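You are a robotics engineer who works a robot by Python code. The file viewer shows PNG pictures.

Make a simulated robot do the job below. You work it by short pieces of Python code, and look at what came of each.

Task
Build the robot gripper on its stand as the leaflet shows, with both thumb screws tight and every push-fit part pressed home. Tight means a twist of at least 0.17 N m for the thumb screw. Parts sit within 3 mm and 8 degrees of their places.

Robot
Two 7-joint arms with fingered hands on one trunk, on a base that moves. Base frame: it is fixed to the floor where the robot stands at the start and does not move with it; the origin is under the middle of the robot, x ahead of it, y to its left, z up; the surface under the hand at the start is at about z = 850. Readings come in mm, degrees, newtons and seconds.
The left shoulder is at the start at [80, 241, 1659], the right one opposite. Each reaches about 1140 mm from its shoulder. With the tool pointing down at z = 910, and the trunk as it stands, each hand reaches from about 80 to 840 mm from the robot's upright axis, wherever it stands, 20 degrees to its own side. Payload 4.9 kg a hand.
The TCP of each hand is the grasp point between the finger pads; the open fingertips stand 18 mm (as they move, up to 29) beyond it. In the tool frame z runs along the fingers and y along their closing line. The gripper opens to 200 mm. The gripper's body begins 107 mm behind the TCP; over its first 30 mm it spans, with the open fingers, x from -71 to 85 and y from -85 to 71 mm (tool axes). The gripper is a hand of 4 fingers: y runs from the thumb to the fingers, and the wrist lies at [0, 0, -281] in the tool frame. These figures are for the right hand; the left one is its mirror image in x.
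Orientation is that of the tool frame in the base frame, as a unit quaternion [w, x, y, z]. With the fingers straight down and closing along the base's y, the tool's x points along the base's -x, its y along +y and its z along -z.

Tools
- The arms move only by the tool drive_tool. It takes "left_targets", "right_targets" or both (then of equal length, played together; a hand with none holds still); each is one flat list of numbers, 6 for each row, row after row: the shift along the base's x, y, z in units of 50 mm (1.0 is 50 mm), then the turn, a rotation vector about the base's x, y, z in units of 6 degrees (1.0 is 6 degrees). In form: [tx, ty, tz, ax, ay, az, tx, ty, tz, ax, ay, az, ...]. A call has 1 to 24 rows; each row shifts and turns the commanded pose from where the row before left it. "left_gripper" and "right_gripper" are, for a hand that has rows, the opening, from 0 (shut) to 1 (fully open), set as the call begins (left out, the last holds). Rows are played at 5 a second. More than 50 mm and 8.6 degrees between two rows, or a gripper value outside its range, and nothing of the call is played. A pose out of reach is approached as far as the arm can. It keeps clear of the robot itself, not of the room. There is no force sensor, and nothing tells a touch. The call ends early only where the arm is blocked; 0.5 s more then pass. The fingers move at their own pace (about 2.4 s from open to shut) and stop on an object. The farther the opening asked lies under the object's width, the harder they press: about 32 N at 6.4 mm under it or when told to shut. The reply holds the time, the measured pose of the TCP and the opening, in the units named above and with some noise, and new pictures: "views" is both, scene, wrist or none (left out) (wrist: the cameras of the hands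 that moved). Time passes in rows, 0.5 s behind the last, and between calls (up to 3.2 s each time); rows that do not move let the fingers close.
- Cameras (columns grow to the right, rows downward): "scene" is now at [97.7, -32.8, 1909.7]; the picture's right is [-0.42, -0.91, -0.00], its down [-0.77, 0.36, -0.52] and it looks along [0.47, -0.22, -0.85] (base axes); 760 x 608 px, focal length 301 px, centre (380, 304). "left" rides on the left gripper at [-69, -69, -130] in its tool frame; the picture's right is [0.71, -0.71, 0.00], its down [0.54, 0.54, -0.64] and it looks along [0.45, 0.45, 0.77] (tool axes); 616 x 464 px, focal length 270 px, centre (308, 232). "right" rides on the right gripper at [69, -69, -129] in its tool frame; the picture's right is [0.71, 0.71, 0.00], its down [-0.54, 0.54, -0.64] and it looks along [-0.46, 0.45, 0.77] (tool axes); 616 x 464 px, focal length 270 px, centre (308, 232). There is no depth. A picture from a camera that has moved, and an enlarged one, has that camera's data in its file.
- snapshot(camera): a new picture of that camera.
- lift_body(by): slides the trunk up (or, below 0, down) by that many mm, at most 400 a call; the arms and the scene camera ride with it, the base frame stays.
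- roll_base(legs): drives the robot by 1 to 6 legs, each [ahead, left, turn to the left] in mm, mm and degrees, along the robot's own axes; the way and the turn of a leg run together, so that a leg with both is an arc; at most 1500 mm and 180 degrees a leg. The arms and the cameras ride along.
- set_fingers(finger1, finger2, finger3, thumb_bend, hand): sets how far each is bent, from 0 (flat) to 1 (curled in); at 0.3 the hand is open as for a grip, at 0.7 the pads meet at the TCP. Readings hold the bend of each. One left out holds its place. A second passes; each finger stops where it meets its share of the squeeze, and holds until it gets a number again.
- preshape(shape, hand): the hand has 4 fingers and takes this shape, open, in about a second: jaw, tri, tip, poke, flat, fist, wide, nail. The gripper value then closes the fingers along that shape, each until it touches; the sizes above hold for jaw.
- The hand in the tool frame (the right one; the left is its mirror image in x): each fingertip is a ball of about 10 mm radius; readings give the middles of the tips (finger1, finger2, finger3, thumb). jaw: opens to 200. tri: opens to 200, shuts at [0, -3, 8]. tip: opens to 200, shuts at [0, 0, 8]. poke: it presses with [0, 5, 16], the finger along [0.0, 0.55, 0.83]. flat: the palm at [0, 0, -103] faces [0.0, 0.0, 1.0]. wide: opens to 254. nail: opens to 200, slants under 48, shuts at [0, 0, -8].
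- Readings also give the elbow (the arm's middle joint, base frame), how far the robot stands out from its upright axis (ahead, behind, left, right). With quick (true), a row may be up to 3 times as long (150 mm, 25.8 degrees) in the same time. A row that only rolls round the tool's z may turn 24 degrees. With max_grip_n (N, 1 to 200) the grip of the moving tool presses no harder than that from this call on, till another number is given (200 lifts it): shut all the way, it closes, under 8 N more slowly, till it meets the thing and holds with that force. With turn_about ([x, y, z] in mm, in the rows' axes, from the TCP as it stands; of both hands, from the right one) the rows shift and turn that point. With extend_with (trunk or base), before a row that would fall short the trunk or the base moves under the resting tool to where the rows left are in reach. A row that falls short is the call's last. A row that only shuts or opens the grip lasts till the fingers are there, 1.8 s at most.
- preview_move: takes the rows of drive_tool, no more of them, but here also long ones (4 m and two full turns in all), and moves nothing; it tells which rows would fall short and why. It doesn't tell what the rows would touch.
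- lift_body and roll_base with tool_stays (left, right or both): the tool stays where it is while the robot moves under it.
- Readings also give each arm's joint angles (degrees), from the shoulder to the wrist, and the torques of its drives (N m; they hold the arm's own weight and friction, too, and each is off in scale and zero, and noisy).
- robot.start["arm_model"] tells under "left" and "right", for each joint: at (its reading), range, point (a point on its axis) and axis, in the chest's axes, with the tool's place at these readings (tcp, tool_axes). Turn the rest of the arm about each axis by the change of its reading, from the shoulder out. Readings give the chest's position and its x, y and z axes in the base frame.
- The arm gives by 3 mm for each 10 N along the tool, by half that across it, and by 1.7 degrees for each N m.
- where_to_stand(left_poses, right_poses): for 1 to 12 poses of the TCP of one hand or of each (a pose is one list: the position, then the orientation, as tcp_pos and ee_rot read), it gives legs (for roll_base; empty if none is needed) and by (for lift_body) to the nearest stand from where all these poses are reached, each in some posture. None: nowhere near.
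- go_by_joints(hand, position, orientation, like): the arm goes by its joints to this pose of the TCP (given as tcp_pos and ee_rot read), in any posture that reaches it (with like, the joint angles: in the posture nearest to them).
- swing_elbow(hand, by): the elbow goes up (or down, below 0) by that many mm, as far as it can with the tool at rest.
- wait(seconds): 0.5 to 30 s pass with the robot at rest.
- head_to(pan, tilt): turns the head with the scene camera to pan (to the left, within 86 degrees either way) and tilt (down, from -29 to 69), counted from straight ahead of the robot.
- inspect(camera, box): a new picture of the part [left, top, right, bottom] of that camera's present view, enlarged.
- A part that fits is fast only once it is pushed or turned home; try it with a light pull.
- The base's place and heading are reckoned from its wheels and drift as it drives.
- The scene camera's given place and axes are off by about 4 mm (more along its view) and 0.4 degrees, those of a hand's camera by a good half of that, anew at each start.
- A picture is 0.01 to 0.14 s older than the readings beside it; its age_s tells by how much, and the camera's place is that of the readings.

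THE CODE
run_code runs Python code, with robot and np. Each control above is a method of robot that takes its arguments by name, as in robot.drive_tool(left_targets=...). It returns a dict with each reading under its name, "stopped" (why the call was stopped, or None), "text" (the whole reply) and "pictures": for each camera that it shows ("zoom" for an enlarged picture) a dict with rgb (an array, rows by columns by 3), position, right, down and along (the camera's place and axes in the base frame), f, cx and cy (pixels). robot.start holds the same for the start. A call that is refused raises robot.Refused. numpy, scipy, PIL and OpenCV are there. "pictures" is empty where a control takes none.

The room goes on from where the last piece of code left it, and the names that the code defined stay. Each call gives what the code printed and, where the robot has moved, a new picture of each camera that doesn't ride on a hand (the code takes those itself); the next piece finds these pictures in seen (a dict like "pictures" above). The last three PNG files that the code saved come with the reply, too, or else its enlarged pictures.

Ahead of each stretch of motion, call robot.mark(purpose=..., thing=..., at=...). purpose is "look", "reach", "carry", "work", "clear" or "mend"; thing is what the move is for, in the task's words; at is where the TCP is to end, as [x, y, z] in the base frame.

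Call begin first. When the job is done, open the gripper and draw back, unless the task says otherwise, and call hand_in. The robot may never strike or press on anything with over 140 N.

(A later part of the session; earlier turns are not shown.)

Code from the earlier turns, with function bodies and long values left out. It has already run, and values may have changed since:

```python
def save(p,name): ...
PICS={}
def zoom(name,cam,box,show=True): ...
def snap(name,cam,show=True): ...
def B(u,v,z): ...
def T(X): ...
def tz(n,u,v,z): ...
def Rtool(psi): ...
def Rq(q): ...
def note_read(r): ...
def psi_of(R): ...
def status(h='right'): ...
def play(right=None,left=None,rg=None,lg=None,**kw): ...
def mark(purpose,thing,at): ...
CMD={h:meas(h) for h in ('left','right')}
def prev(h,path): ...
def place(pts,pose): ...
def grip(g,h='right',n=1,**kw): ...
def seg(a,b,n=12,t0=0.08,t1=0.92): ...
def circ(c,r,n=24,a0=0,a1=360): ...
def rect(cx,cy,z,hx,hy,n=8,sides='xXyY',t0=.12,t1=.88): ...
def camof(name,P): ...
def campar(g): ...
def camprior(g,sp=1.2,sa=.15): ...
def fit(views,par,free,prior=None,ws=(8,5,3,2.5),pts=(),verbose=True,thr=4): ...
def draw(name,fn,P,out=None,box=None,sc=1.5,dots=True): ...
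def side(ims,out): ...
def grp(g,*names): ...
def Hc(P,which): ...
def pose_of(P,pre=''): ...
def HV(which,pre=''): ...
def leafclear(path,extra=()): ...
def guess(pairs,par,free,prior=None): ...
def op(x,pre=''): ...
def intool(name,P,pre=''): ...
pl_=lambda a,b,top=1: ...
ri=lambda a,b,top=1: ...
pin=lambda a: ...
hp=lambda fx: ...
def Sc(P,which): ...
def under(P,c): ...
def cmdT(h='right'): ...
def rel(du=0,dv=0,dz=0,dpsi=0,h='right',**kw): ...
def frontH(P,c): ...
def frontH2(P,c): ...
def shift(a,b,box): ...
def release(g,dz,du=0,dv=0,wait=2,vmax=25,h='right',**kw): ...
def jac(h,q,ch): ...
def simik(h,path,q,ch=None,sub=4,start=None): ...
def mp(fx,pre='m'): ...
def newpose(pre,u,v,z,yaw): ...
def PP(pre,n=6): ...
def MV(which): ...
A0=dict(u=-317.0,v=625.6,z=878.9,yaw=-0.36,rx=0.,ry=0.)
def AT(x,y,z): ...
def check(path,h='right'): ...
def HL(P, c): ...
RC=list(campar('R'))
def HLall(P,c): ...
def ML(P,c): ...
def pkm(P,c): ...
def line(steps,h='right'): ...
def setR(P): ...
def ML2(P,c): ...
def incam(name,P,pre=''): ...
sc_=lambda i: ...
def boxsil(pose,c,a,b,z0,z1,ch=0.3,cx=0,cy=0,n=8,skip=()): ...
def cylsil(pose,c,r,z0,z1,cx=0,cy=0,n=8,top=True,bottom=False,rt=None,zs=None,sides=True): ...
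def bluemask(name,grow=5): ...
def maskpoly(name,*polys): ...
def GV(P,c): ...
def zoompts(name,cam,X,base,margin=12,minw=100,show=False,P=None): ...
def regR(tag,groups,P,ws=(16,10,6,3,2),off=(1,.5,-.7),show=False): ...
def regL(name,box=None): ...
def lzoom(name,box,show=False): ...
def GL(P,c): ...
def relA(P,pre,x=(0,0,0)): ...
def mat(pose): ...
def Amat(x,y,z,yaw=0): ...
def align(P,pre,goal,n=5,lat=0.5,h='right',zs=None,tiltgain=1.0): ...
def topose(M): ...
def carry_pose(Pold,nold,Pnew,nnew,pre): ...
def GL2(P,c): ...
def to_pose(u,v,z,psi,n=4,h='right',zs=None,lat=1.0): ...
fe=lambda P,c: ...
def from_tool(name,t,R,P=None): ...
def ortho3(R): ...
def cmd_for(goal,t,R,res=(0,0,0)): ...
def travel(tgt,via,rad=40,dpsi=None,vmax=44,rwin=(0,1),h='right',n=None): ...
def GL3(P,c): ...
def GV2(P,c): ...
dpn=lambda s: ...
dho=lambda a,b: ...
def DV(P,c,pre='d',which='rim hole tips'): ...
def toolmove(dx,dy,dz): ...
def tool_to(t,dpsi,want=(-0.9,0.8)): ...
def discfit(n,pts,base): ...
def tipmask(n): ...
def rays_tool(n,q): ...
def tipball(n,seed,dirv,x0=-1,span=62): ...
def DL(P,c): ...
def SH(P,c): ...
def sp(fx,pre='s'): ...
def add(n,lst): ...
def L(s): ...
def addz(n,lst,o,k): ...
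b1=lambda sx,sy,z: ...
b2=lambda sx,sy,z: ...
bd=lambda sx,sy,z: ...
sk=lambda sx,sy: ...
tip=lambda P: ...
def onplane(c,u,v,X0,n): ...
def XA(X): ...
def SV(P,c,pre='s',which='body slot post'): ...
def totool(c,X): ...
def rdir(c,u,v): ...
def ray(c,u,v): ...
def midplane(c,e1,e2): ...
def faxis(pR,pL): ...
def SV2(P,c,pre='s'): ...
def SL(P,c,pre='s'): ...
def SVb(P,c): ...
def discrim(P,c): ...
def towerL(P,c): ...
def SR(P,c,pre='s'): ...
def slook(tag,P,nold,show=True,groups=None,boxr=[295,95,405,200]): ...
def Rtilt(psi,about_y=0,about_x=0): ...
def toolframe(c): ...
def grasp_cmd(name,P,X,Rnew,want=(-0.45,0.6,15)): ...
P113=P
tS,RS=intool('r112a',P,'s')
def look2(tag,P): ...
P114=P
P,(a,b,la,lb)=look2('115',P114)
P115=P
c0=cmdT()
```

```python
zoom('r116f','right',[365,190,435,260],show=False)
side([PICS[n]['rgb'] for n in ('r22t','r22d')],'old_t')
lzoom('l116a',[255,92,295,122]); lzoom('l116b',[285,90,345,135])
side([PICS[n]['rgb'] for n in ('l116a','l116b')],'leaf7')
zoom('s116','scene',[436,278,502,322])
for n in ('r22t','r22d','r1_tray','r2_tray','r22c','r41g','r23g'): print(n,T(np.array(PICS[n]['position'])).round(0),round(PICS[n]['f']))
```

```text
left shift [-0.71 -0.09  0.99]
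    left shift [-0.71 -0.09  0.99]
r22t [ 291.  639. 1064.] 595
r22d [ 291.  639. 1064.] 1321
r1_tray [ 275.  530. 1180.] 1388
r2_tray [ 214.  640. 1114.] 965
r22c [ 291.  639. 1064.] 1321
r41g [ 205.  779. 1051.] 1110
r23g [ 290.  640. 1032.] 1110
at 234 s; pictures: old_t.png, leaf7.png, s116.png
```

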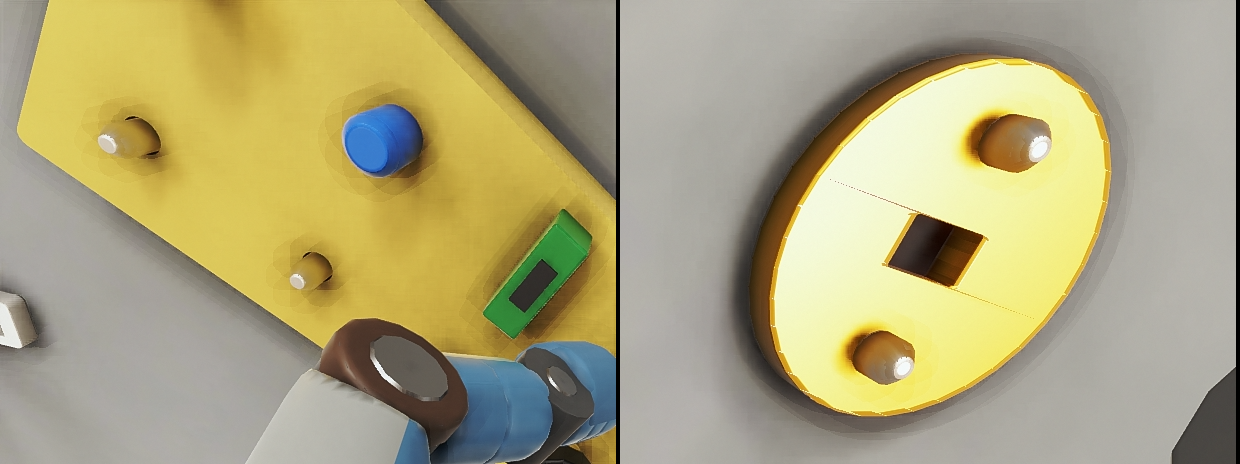

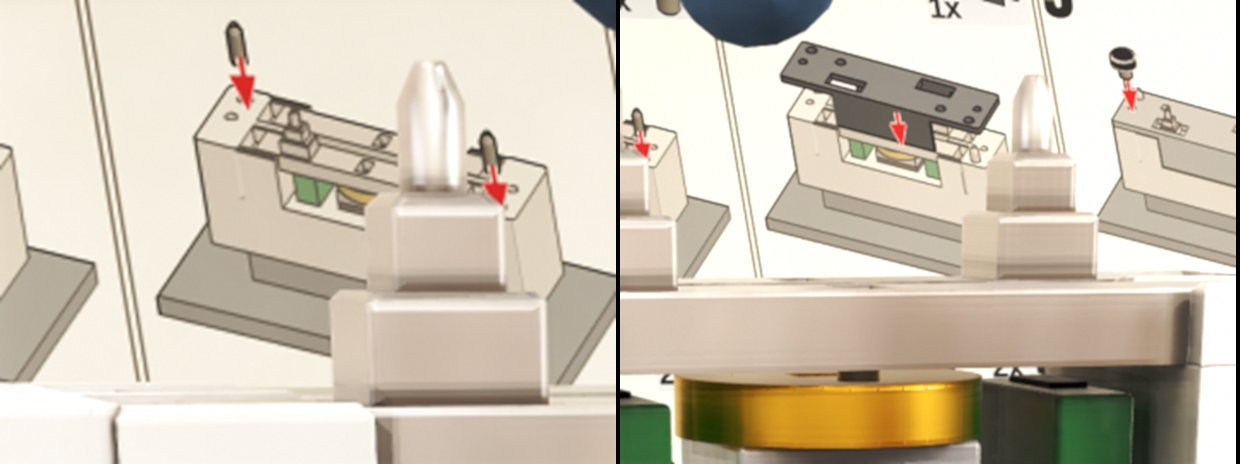

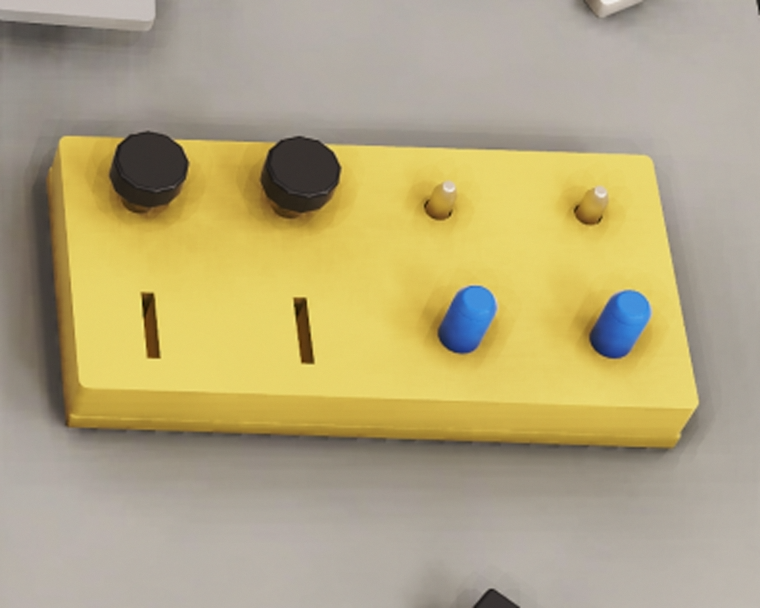

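```python
zoom('s117','scene',[420,230,510,302])
print('dowel tips',tz('s116',449,187,884.2),tz('s116',600,192,884.2),'holes',tz('s116',440,208,871.5),tz('s116',590,213,871.5))
tgt=(B(323.7,757,906),Rtool(130))
path=travel(tgt,[(-200,640,1003),(100,720,965),(310,753,950)],rad=40,vmax=44,rwin=(0.05,0.7)); check(path); print(prev('right',path))
for p,R in path: print(T(p).round(0),round(psi_of(R)),end='; ')
```

```text
dowel tips [323.9 760.6 884.2] [373.9 760.4 884.2] holes [324.3 760.7 871.5] [374.5 760.5 871.5]
rows 20 q end [  4.  26.  55.  79. -21. -95. -71.] min margin [ 54.  85.  92.  51. 138.   6. 101.] max step 7.8 leaf 121.6
every row is in reach
[-313.  617. 1006.] 89; [-295.  620. 1005.] 90; [-270.  626. 1005.] 93; [-235.  633. 1004.] 97; [-195.  642. 1001.] 100; [-153.  652.  997.] 104; [-113.  663.  992.] 108; [-72. 674. 987.] 111; [-31. 685. 982.] 115; [ 10. 696. 976.] 118; [ 51. 707. 971.] 122; [ 92. 717. 966.] 126; [134. 725. 963.] 129; [175. 732. 960.] 130; [217. 738. 957.] 130; [259. 745. 954.] 130; [292. 750. 947.] 130; [312. 754. 930.] 130; [321. 756. 915.] 130; [324. 757. 906.] 130;
at 234 s; pictures: scene, s117.png
```

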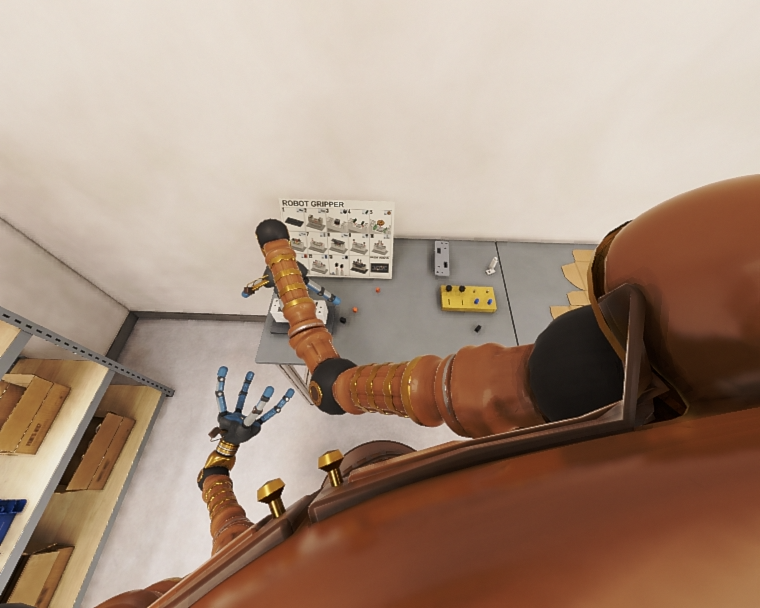

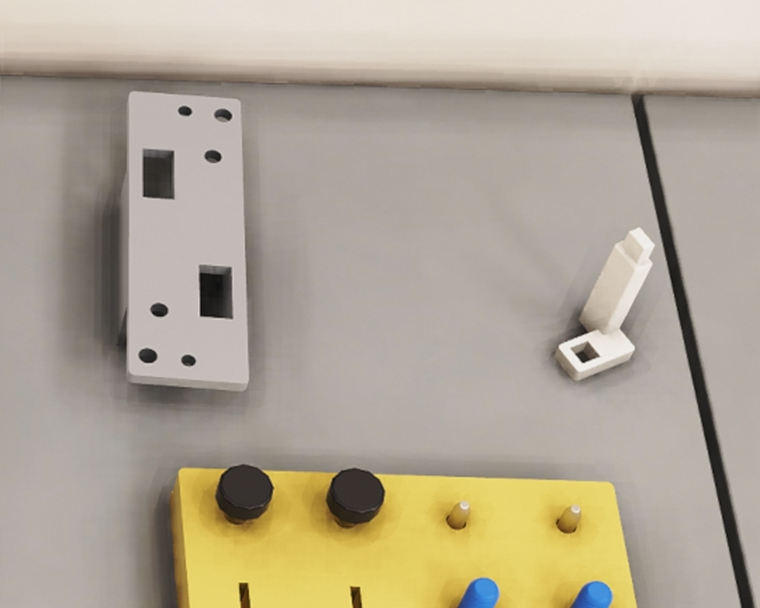

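```python
print(tz('s117',585,351,855),tz('s117',600,328,850),tz('s117',640,237,912))
mark('reach','dowel',(323.7,757,878))
r=robot.preshape(shape='nail',hand='right'); note_read(r)
r=play(right=path,rg=0.1); status()
snap('r118','right'); zoom('r118z','right',[250,130,370,250]); bluemask('r118z')
```

```text
[405.1 874.1 855. ] [416.9 892.6 850. ] [417.  898.3 912. ]
right t=239.9 T [322.2 757.2 906. ] psi 130.07 tilt [-0.16 -0.2 ] | cmd [323.7 757.  906. ] psi 130.00 err [-1.5  0.2  0. ] gap 20.3 stop None
   tips [[144.8, 0.8, -12.1], [0.2, 20.2, -7.3], [-146.1, 0.5, -13.4], [0.1, -20.1, -8.6]] q [3.6, 25.6, 55.4, 79.6, -20.7, -94.5, -70.9] tau [-0.02, 20.45, -5.04, 11.11, -0.28, -0.16, 0.01]
at 240 s; pictures: scene, r118.png, r118z.png
```

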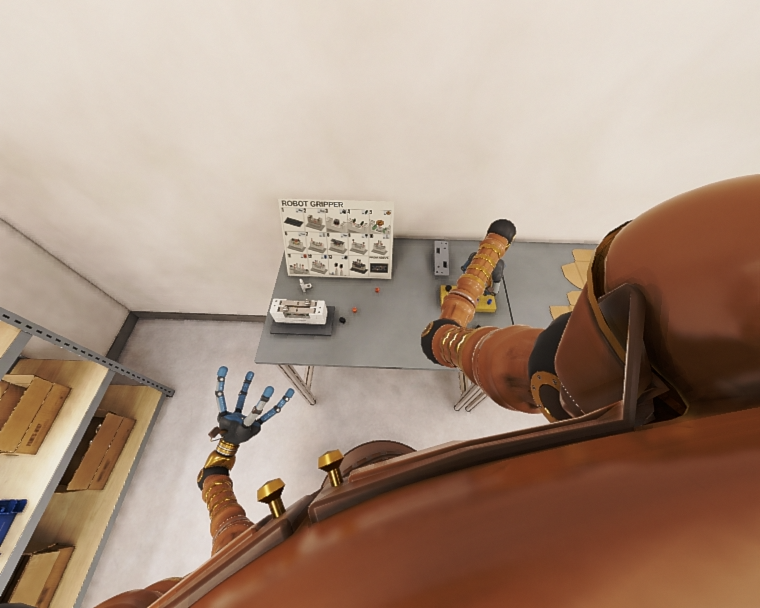

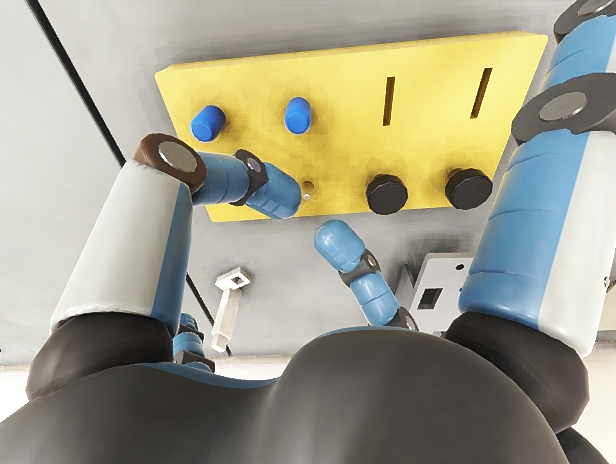

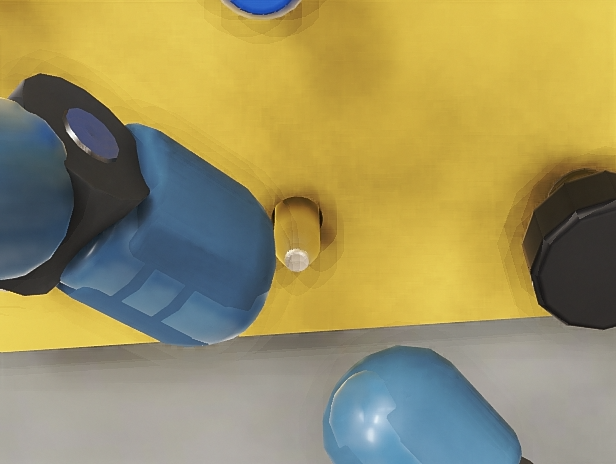

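```python
zoom('r119d','right',[284,170,334,208],show=False); zoom('r119l','right',[180,85,330,150],show=False); zoom('r119s','right',[355,155,505,225],show=False)
zoom('r119f','right',[190,255,290,365],show=False); zoom('r119c','right',[385,240,495,345],show=False)
side([PICS[n]['rgb'] for n in('r119d','r119l')],'a119'); side([PICS[n]['rgb'] for n in('r119s','r119f')],'b119'); save(PICS['r119c'],'c119.png')
for uv in((155,70),(547,36),(212,222),(390,77),(386,126),(489,68),(476,118)): print(uv,tz('r118',*uv,871.5))
```

```text
(155, 70) [396.2 680.6 871.5]
(547, 36) [197.2 683.4 871.5]
(212, 222) [398.  782.  871.5]
(390, 77) [272.5 694.7 871.5]
(386, 126) [272.1 720.6 871.5]
(489, 68) [221.1 695.  871.5]
(476, 118) [220.  720.5 871.5]
at 240 s; pictures: a119.png, b119.png, c119.png
```

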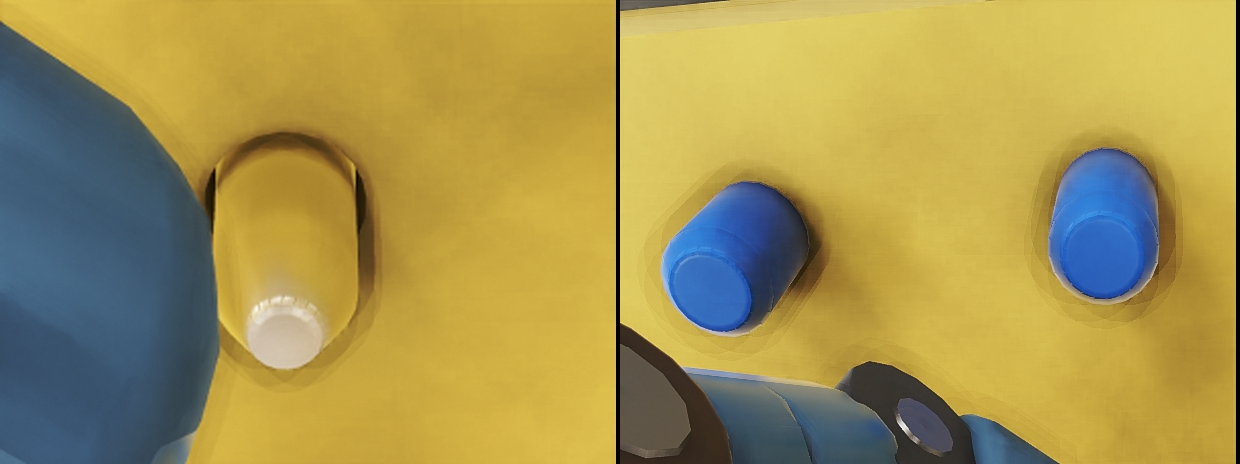

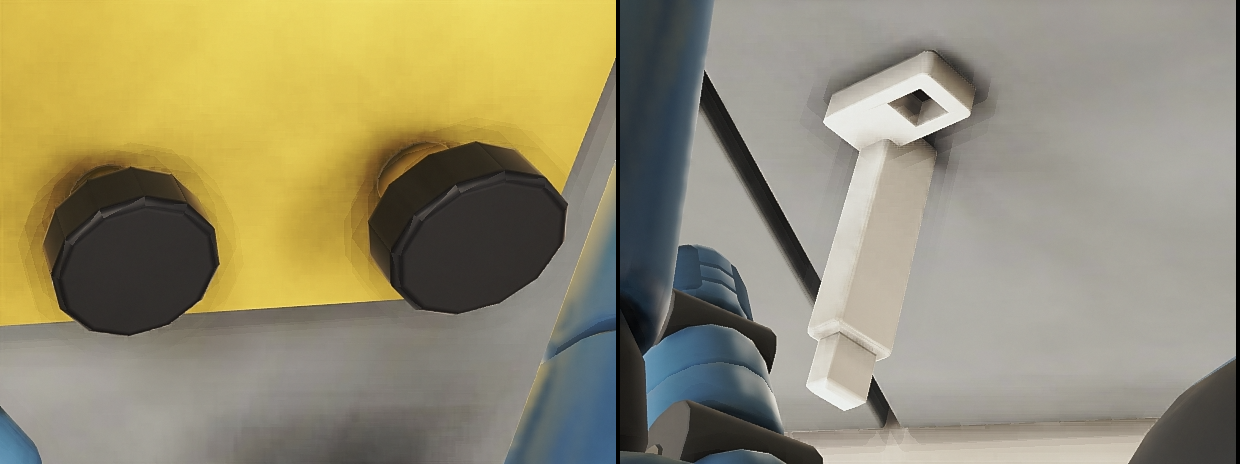

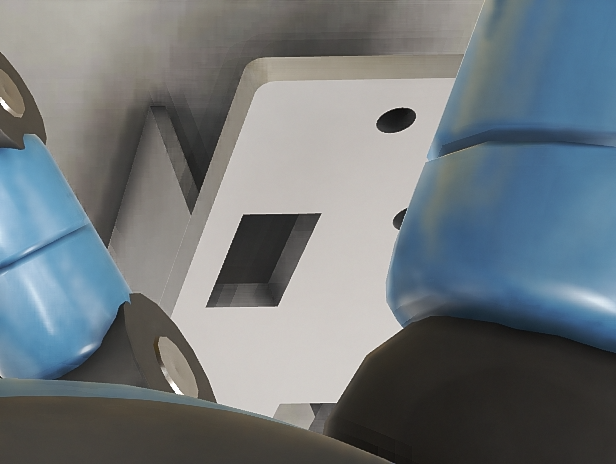

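```python
h=tz('r119d',286,203,871.5); print('hole',h)
for z in(882,883,884,885): print(z,tz('r119d',285,338,z))
for z in(878,879,880,881): print('shoulder',z,tz('r119d',286,290,z))
X=B(h[0],h[1],871.5)
print('in tool',totool(camof('r119d',{}),X).round(2))
g=grasp_cmd('r119d',{},X,Rtool(130),want=(-0.45,0.6,7.5)); print(g)
```

```text
hole [322.6 757.6 871.5]
882 [322.9 759.9 882. ]
883 [322.8 759.2 883. ]
884 [322.8 758.6 884. ]
885 [322.7 758.  885. ]
shoulder 878 [322.8 759.3 878. ]
shoulder 879 [322.7 758.7 879. ]
shoulder 880 [322.7 758.1 880. ]
shoulder 881 [322.6 757.4 881. ]
in tool [-0.98 -0.78 36.5 ]
[324.90840848 756.25585905 877.04455552]
at 240 s; pictures: none, as the robot has not moved
```

```python
r=play(right=to_pose(g[0],g[1],876.2,130,n=5,lat=0.5)); status()
zoom('r120','right',[260,175,360,270],show=False)
r=grip(0,n=3,max_grip_n=8); status()
zoom('r121','right',[260,175,360,270],show=False)
side([PICS[n]['rgb'] for n in('r120','r121')],'a121')
```

```text
right t=241.2 T [324.7 756.  877.5] psi 130.07 tilt [-0.16 -0.2 ] | cmd [324.9 756.3 876.2] psi 130.00 err [-0.2 -0.3  1.3] gap 20.8 stop None
   tips [[144.8, 0.8, -12.1], [-0.5, 19.1, -8.0], [-146.1, 0.5, -13.4], [0.1, -20.1, -8.6]] q [4.8, 25.2, 55.2, 75.6, -20.3, -90.7, -70.4] tau [0.34, 19.05, -3.92, 10.03, -0.31, -0.28, -0.08]
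right t=242.3 T [324.6 756.  877.7] psi 130.07 tilt [-0.16 -0.2 ] | cmd [324.9 756.3 876.2] psi 130.00 err [-0.3 -0.3  1.5] gap 6.5 stop None
   tips [[141.7, 0.5, -8.7], [-0.1, 12.2, -9.3], [-144.2, -0.1, -11.3], [-0.3, -11.6, -8.9]] q [4.8, 25.2, 55.2, 75.5, -20.3, -90.7, -70.4] tau [0.27, 20.28, -4.32, 10.26, -0.22, -0.05, 0.0]
at 242 s; pictures: scene, a121.png
```

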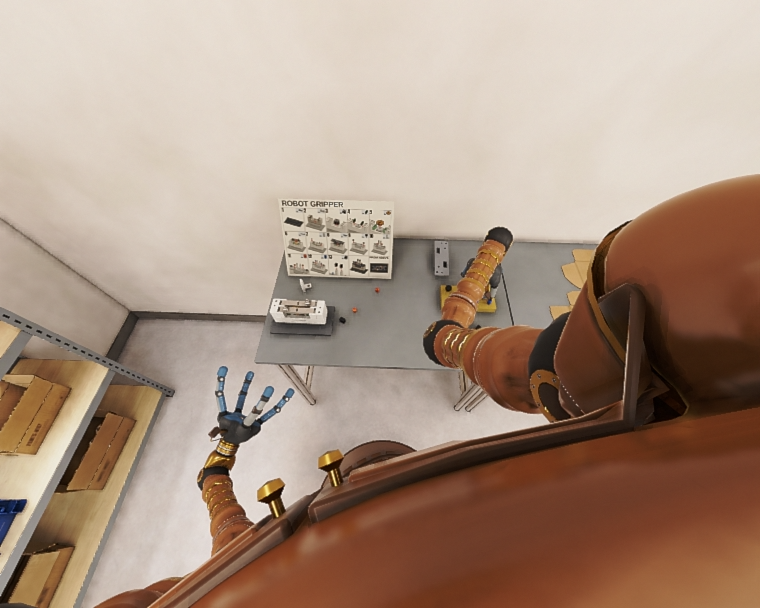

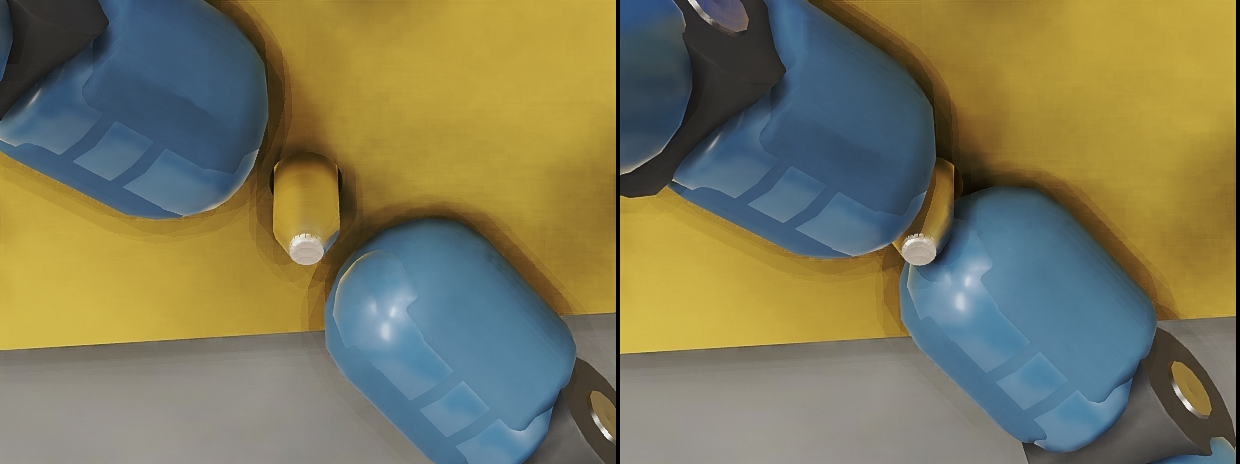

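```python
mark('carry','dowel',AT(-78,19,75))
r=play(right=line([(0,0,4),(0,0,5)])); status()
zoom('r122','right',[260,175,360,270],show=False); print(shift('r121','r122',(280,228,320,268)))
side([PICS[n]['rgb'] for n in('r121','r122')],'a122')
```

```text
right t=243.2 T [325.6 756.6 886.1] psi 130.07 tilt [-0.16 -0.2 ] | cmd [324.9 756.3 885.2] psi 130.00 err [0.7 0.3 0.9] gap 6.6 stop None
   tips [[128.7, 0.2, 0.7], [-0.1, 12.2, -9.3], [-121.9, -0.2, 4.1], [-0.3, -11.6, -8.9]] q [4.6, 25.2, 55.0, 76.8, -20.3, -91.9, -70.5] tau [0.52, 21.35, -4.9, 10.73, -0.3, -0.12, -0.04]
[0.59 4.43 0.97]
at 243 s; pictures: scene, a122.png
```

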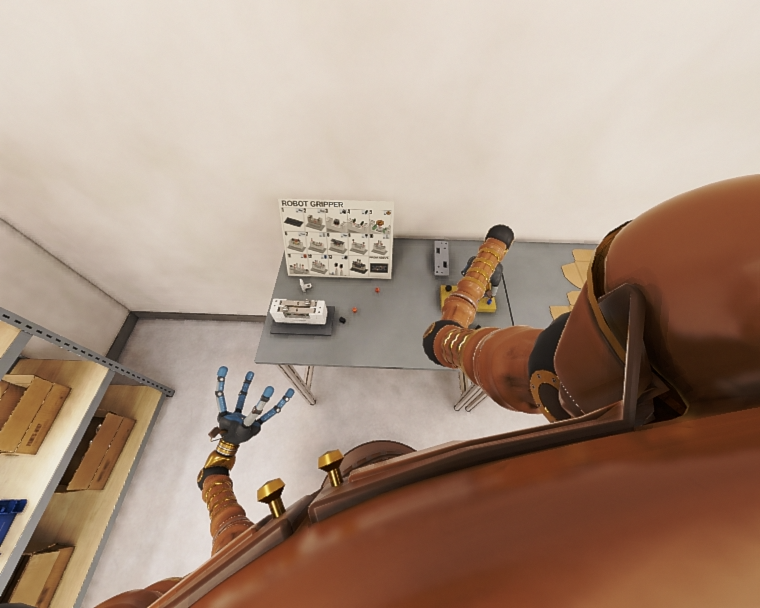

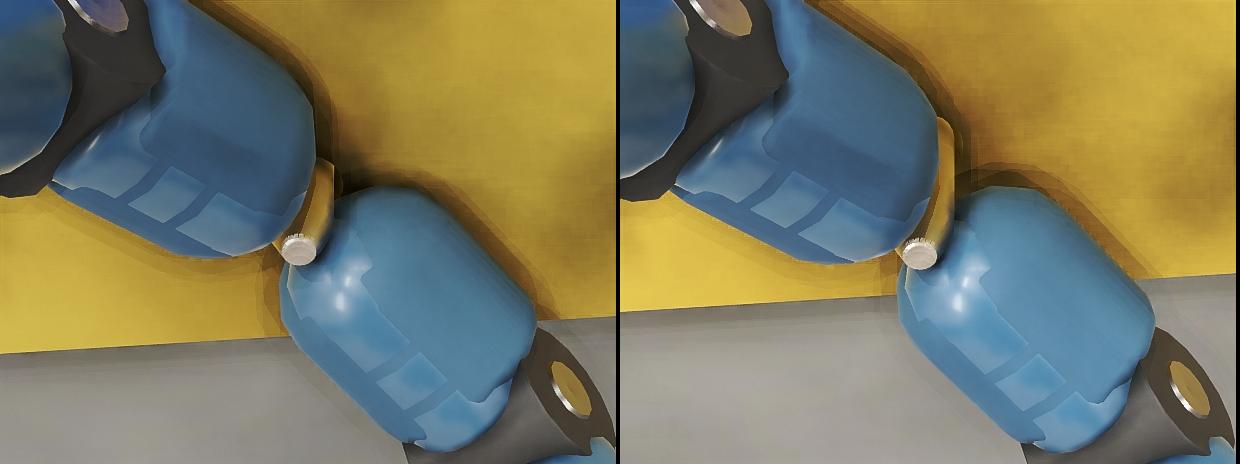

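```python
AW=dict(A0); AW['yaw']=-0.86
def AWT(x,y,z): return T(place((x,y,z),pose_of(AW)))
c0=cmdT(); e=AWT(-78,19,68.5+5+10.5+7.5)+np.array([1.2,-1.0,0]); print(e)
pre_=line([(0,0,6),(0,0,9)]); st=CMD['right']; CMD['right']=pre_[-1]
tgt=(B(*e),Rtool(179.2))
path=pre_+travel(tgt,[(c0[0]-5,c0[1],945),(100,715,965),(-200,660,1003),(e[0]+10,e[1],1003)],rad=35,vmax=44,rwin=(0.15,0.8)); CMD['right']=st; check(path); print(prev('right',path[:24]))
for p,R in path: print(T(p).round(0),round(psi_of(R)),end='; ')
```

```text
[-393.50603757  644.76858264  970.4       ]
rows 24 q end [-38.  43.  31.  53. -21. -91. -49.] min margin [ 67.  81.  92.  50. 143.   6. 101.] max step 6.2 leaf 65.2
every row is in reach
[325. 756. 891.] 130; [325. 756. 900.] 130; [324. 756. 909.] 130; [319. 756. 926.] 130; [301. 753. 942.] 130; [269. 747. 950.] 131; [229. 739. 953.] 133; [187. 731. 957.] 137; [144. 723. 961.] 141; [101. 715. 965.] 145; [ 59. 707. 970.] 149; [ 16. 700. 976.] 153; [-27. 692. 981.] 157; [-69. 684. 986.] 161; [-112.  676.  992.] 165; [-154.  668.  997.] 168; [-197.  661. 1002.] 172; [-240.  657. 1003.] 176; [-284.  653. 1003.] 179; [-325.  650. 1003.] 179; [-357.  647. 1002.] 179; [-380.  645.  993.] 179; [-390.  645.  979.] 179; [-394.  645.  970.] 179;
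at 243 s; pictures: scene
```

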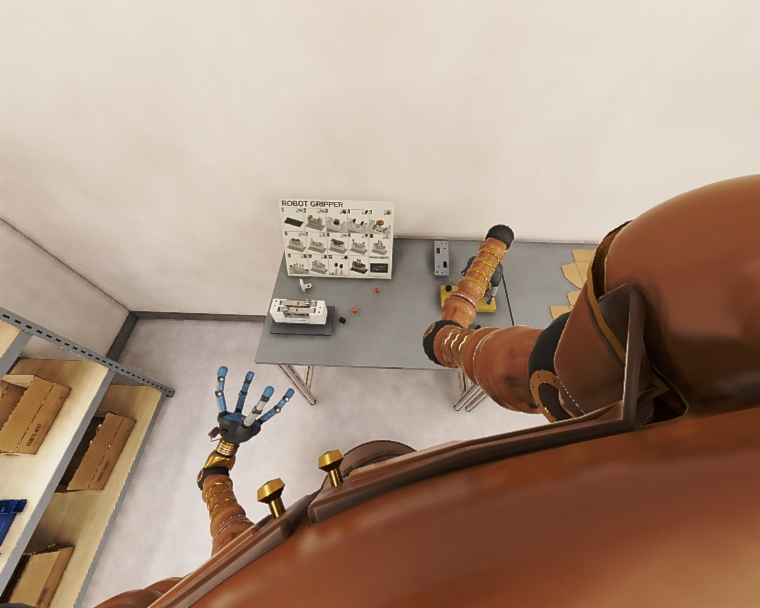

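```python
path=[(p+np.array([0,0,2.5*min(1,max(0,(i-19)/4))]),R) for i,(p,R) in enumerate(path)]
r=play(right=path); status()
snap('r123','right'); zoom('r123z','right',[260,150,360,260],show=False)
lzoom('l123',[222,95,282,140],show=False)
side([PICS[n]['rgb'] for n in('r123z','l123')],'a123')
```

```text
right t=249.1 T [-393.   645.2  971.9] psi 179.12 tilt [0.11 0.03] | cmd [-393.5  644.8  972.9] psi 179.20 err [ 0.5  0.4 -1. ] gap 6.6 stop None
   tips [[114.8, -0.2, 5.1], [-0.1, 12.2, -9.3], [-114.4, -0.3, 6.5], [-0.3, -11.6, -8.9]] q [-38.7, 42.4, 31.9, 54.1, -20.9, -91.6, -48.7] tau [-0.15, 31.75, -3.68, 11.23, -0.13, -0.25, -0.08]
    left shift [-0.36 -0.19  0.99]
at 249 s; pictures: scene, r123.png, a123.png
```

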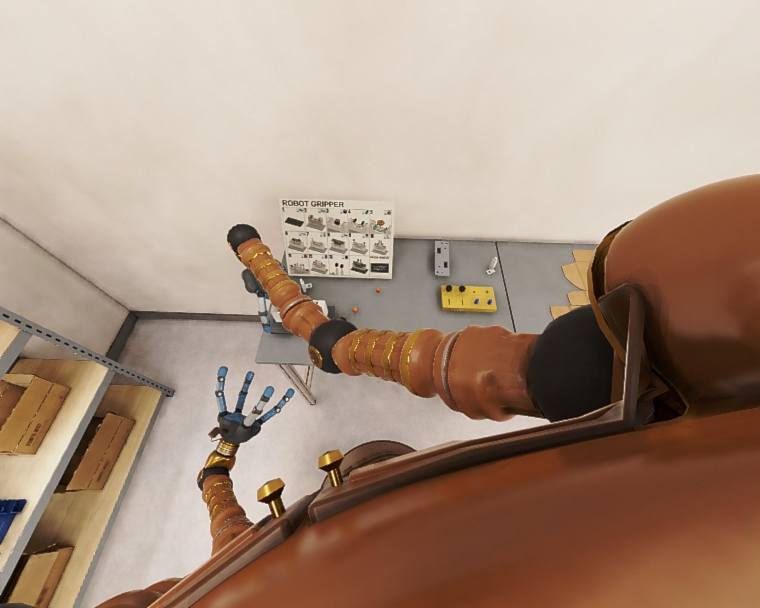

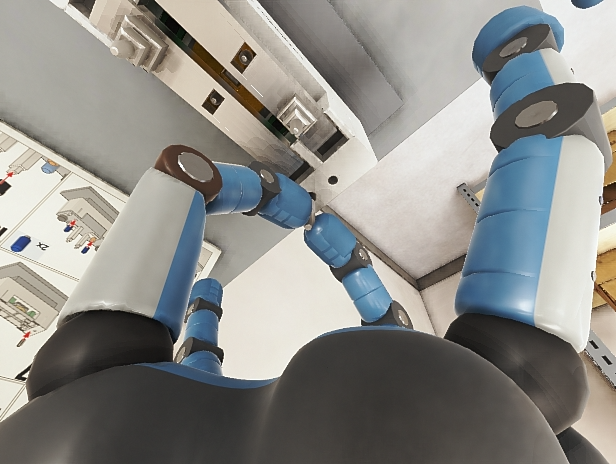

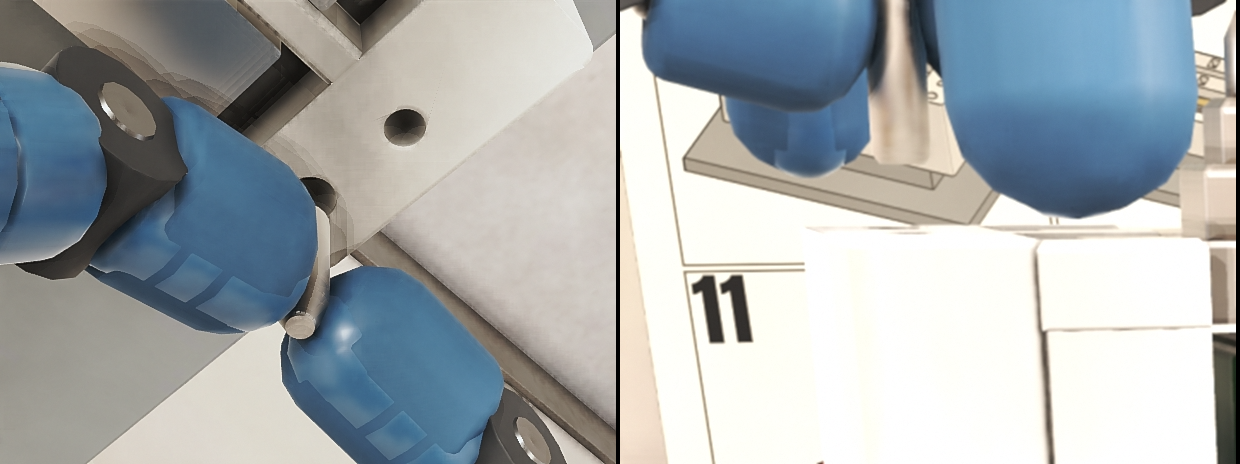

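```python
def regR2(tag,groups,P,ws=(16,10,6,3,2),off=(2,1,-1.5),yaw=0.5,show=False):
    b=snap(tag,'right',show=False); P=dict(P); P.update(campar('R')); d=B(*off); P.update(R_x=float(d[0]),R_y=float(d[1]),R_z=float(d[2]),R_c=yaw); views=[]; grp('R',tag)
    for i,w in enumerate(groups):
        fn=HV(w) if isinstance(w,str) else w; n='%s_%d'%(tag,i); zoompts(n,'right',np.concatenate(fn(P,b)),b,minw=110); grp('R',n); bluemask(n); views.append((n,fn))
    pr=camprior('R',3,.15); pr['R_c']=(yaw,.15)
    P=fit(views,P,RC[:3],pr,ws=ws[:2],verbose=False)
    P=fit(views,P,RC,pr,ws=ws[2:])
    print('    cam corr T',T(np.array([P[k] for k in RC[:3]])).round(2))
    if show: side([draw(n,f,P,sc=.66) for n,f in views],'reg')
    return P
def towerL2(P,c): return [place(seg((-90,-24,68.3),(-90,24,68.3),10),pose_of(P)),place(seg((-86,-28,68.3),(-69,-28,68.3),5),pose_of(P)),place(seg((-66,-22,68.4),(-66,-5,68.4),5),pose_of(P))]
def slots(P,c): return [place(x,pose_of(P)) for s in(1,-1) for x in rect(0,s*13.5,68.5,3.35,5.9,4)]
P=regR2('r124',['smm bgm',towerL2,slots],P115,off=(0,0,-1),show=True)
zoom('r124d','right',[285,185,335,240],show=False); grp('R','r124d'); bluemask('r124d',3)
lzoom('l124',[235,92,275,128]); bluemask('l124',3)
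side([PICS[n]['rgb'] for n in('r124d','l124')],'a124'); P124=P
```

```text
R_x=-0.95(0.35), R_y=-0.14(0.37), R_z=-0.05(0.22), R_a=0.09(0.13), R_b=-0.03(0.14), R_c=0.38(0.09)
    ['r124_0 2/40 med 1.63', 'r124_1 13/20 med 0.29', 'r124_2 20/32 med 0.32']
    cam corr T [ 0.55 -0.79 -0.05]
    left shift [-0.37 -0.22  0.99]
at 249 s; pictures: reg.png, a124.png
```

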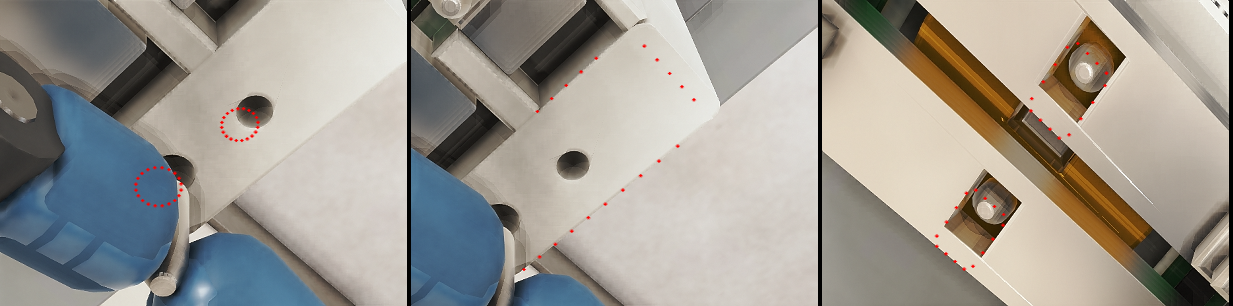

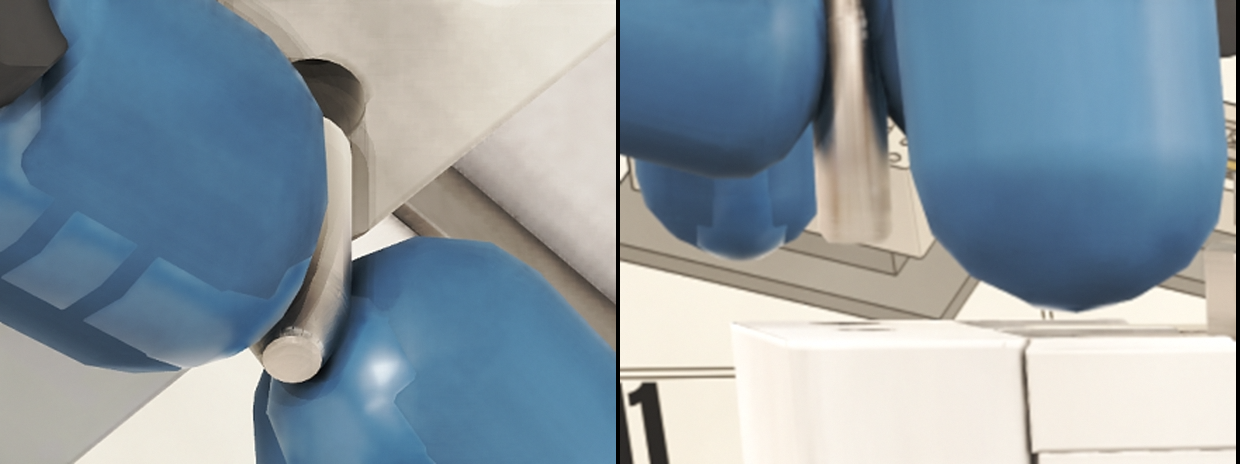

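```python
P=dict(P124)
P=guess([('r124_0',385,167,op((-79,0,68.5))),('r124_2',265/.66,72/.66,op((0,-13.5,64.2))),('r124_2',163/.66,208/.66,op((0,13.5,64.2)))],P,RC[:3])
views=[('r124_0',HV('smm bgm')),('r124_1',towerL2),('r124_2',slots)]
pr=camprior('R',5,.15); pr['R_c']=(.5,.2)
P=fit(views,P,RC,pr,ws=(5,3,2)); print(T(np.array([P[k] for k in RC[:3]])).round(2))
side([draw(n,f,P,sc=.66) for n,f in views],'reg')
P.update(newpose('w',-395,643,957,0)); P.update(wl=24.,wr=4.,wt=1.95)
def WR(P,c):
    ps=pose_of(P,'w'); return [place(circ((0,0,P['wl']),P['wt'],16),ps)]+cylsil(ps,c,P['wr'],1.5,P['wl']-6,n=10,top=False)
def WL(P,c):
    ps=pose_of(P,'w'); return cylsil(ps,c,P['wr'],1.2,9,n=8,top=False)+[place(circ((0,0,0),P['wr']-.8,5,225,300),ps)]
P=guess([('r124d',293,359,lambda P:place((0,0,P['wl']),pose_of(P,'w'))),('l124',238,240,op((0,0,0),'w'))],P,['wu','wv','wz'])
print(relA(P,'w'))
side([draw('r124d',WR,P,sc=1),draw('l124',WL,P,sc=1)],'a124'); P124=P
```

```text
guess {'R_x': 1.71, 'R_y': -1.46, 'R_z': 0.53} rms 2.70
R_x=2.07(0.33), R_y=-1.71(0.34), R_z=0.02(0.19), R_a=0.06(0.11), R_b=-0.06(0.13), R_c=0.43(0.04)
    ['r124_0 29/40 med 0.21', 'r124_1 14/20 med 0.47', 'r124_2 30/32 med 0.37']
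[0.59 2.63 0.02]
guess {'wu': -393.37, 'wv': 645.85, 'wz': 955.45} rms 2.09
[-76.5   19.77  76.55]
at 249 s; pictures: reg.png, a124.png
```

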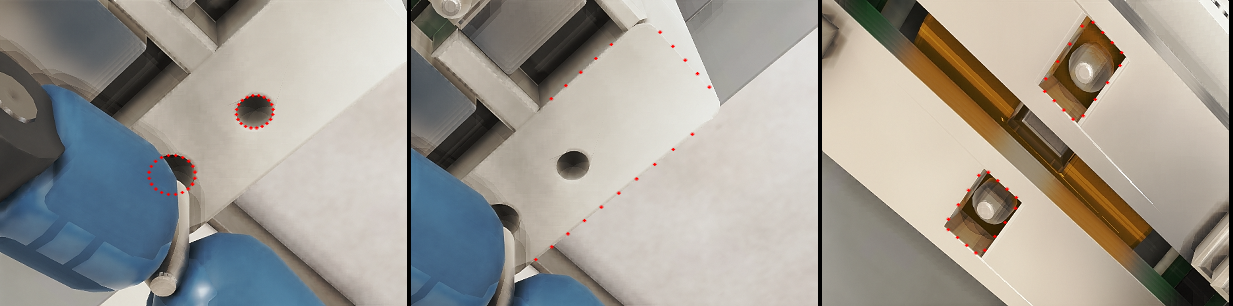

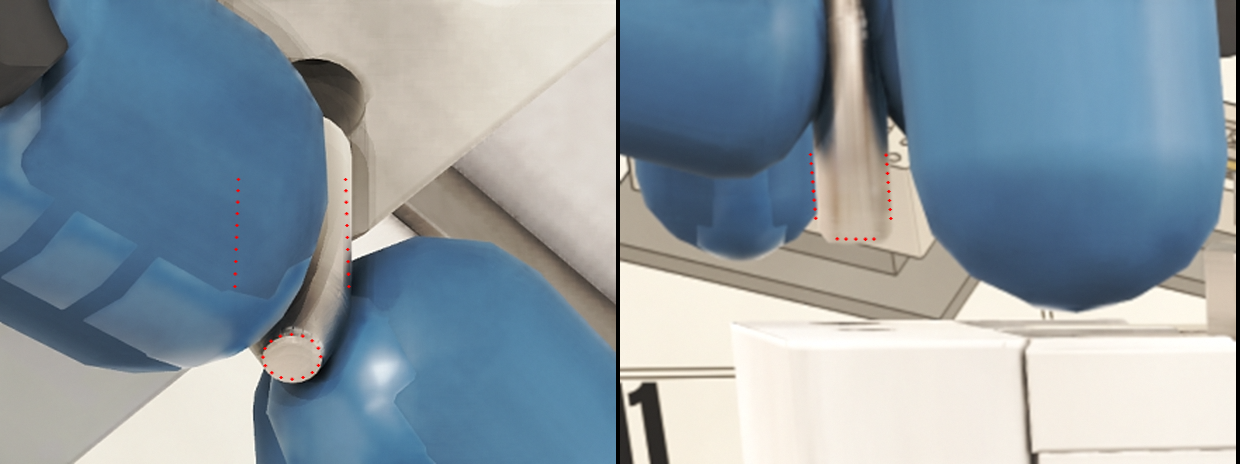

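```python
def WR(P,c):
    ps=pose_of(P,'w'); return [place(circ((0,0,P['wl']),P['wt'],16),ps)]+cylsil(ps,c,P['wr'],1.5,P['wl']-7,n=12,top=False)+[place(circ((0,0,0.6),P['wr']-.05,8,325,385),ps)]
P=dict(P124); P['wl']=25.; P['wv']-=0.6; P['wu']+=0.1
P=fit([('r124d',WR),('l124',WL)],P,['wu','wv','wz','wrx','wry','wl','wt'],{'wl':(25,1.5),'wrx':(0,2),'wry':(0,2)},ws=(9,6,4,3))
print(relA(P,'w'),relA(P,'w',(0,0,P['wl'])))
side([draw('r124d',WR,P,sc=1),draw('l124',WL,P,sc=1)],'a124'); P125=P
tW,RW=intool('r124d',P,'w'); print(tW.round(2),(tW+RW@np.array([0,0,P['wl']])).round(2))
```

```text
wu=-393.49(0.07), wv=645.21(0.09), wz=954.98(0.06), wrx=-0.19(0.77), wry=1.41(0.69), wl=25.89(0.48), wt=2.11(0.05)
    ['r124d 18/48 med 0.12', 'l124 13/21 med 0.21']
[-76.61  19.13  76.08] [-75.97  19.22 101.96]
[-0.35  0.2  16.91] [-0.43 -0.48 -8.97]
at 249 s; pictures: a124.png
```

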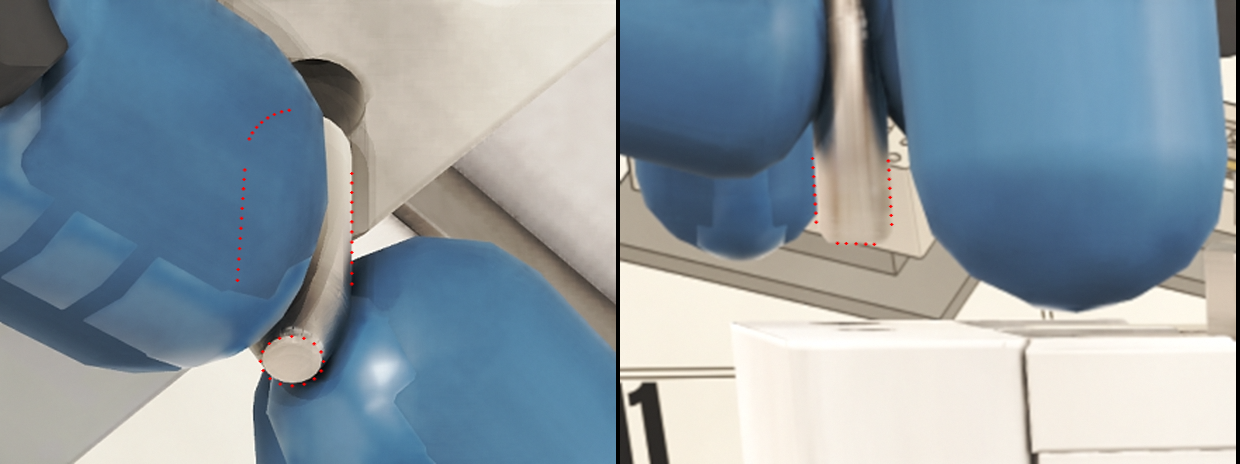

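```python
def WR(P,c):
    ps=pose_of(P,'w'); return [place(circ((0,0,P['wl']),P['wt'],16),ps)]+cylsil(ps,c,P['wr'],1.5,P['wl']-7,n=12,top=False)+[place(circ((0,0,0.6),P['wr']-.05,12,235,320),ps)]
P=fit([('r124d',WR),('l124',WL)],P125,['wu','wv','wz','wrx','wry','wl'],{'wl':(25,1.5),'wrx':(0,2),'wry':(0,2)},ws=(6,4,3))
print(relA(P,'w'),relA(P,'w',(0,0,P['wl']))); P125=P
tW,RW=intool('r124d',P,'w')
d=AT(-78,19,69.6)-T(place((0,0,0),pose_of(P,'w'))); print(d)
r=play(right=line([(d[0]*.5,d[1]*.5,d[2]*.3),(d[0]*.5,d[1]*.5,d[2]*.4),(0,0,d[2]*.3)])); status()
def wlook(tag,P,groups,off,lbox):
    P=regR2('r'+tag,groups,P,off=off,yaw=.43)
    zoom('r%sd'%tag,'right',[285,185,335,240],show=False); grp('R','r%sd'%tag); bluemask('r%sd'%tag,3)
    lzoom('l'+tag,lbox); bluemask('l'+tag,3)
    P.update(zip(PP('w'),from_tool('r%sd'%tag,tW,RW,P))); print('pred',relA(P,'w'))
    P=fit([('r%sd'%tag,WR),('l'+tag,WL)],P,['wu','wv','wz'],ws=(4,3)); print('fit',relA(P,'w'))
    side([draw('r%sd'%tag,WR,P,sc=1),draw('l'+tag,WL,P,sc=1)],'a'+tag); return P
P126=wlook('126',P125,['smm bgm',towerL2,slots],(0.6,2.6,0),[235,92,275,128])
```

```text
wu=-393.53(0.06), wv=645.29(0.05), wz=955.01(0.05), wrx=0.29(0.59), wry=1.75(0.57), wl=26.10(0.44)
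    ['r124d 25/52 med 0.26', 'l124 13/21 med 0.38']
[-76.65  19.21  76.11] [-75.85  19.08 102.21]
[-1.34907119 -0.20138948 -6.51442706]
right t=250.2 T [-395.2  644.   965.5] psi 179.12 tilt [0.11 0.03] | cmd [-394.9  644.6  966.4] psi 179.20 err [-0.4 -0.6 -0.9] gap 5.7 stop None
   tips [[114.8, -0.2, 5.1], [1.4, 11.1, -9.2], [-114.4, -0.3, 6.5], [0.1, -10.4, -9.2]] q [-38.4, 42.6, 31.8, 52.8, -20.9, -90.6, -48.4] tau [-0.05, 32.23, -3.86, 10.86, -0.08, -0.13, -0.08]
R_x=1.44(0.33), R_y=0.26(0.33), R_z=-1.18(0.18), R_a=0.05(0.11), R_b=-0.00(0.13), R_c=0.36(0.04)
    ['r126_0 22/40 med 0.25', 'r126_1 12/20 med 0.37', 'r126_2 30/32 med 0.30']
    cam corr T [-0.88  1.16 -1.18]
    left shift [-0.57  0.22  0.99]
pred [-77.87  18.77  69.79]
wu=-394.99(0.03), wv=645.10(0.07), wz=948.61(0.06)
    ['r126d 7/52 med 0.86', 'l126 15/21 med 0.56']
fit [-78.11  19.01  69.71]
at 250 s; pictures: scene, a126.png
```

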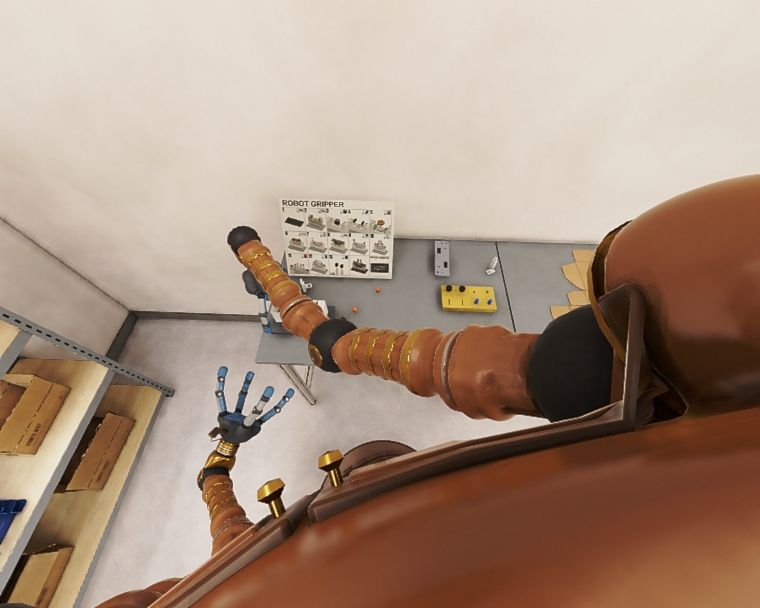

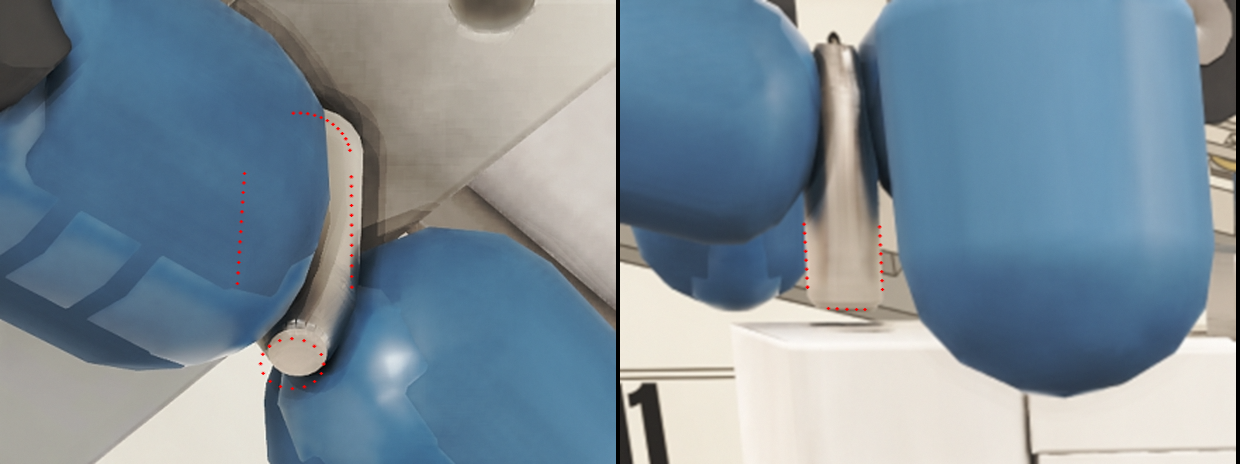

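```python
P=dict(P126); P['wv']-=1.1; P['wu']-=0.1
P=fit([('r126d',WR),('l126',WL)],P,['wu','wv','wz','wrx','wry'],{'wrx':(0,2),'wry':(1,2)},ws=(9,6,4,3))
print(relA(P,'w'),relA(P,'w',(0,0,P['wl']))); P127=P
side([draw('r126d',WR,P,sc=1),draw('l126',WL,P,sc=1)],'a126')
```

```text
wu=-395.26(0.04), wv=644.18(0.04), wz=948.35(0.07), wrx=-0.27(0.16), wry=2.66(0.16)
    ['r126d 25/52 med 0.45', 'l126 15/21 med 0.79']
[-78.38  18.08  69.45] [-77.17  18.22  95.53]
at 250 s; pictures: a126.png
```

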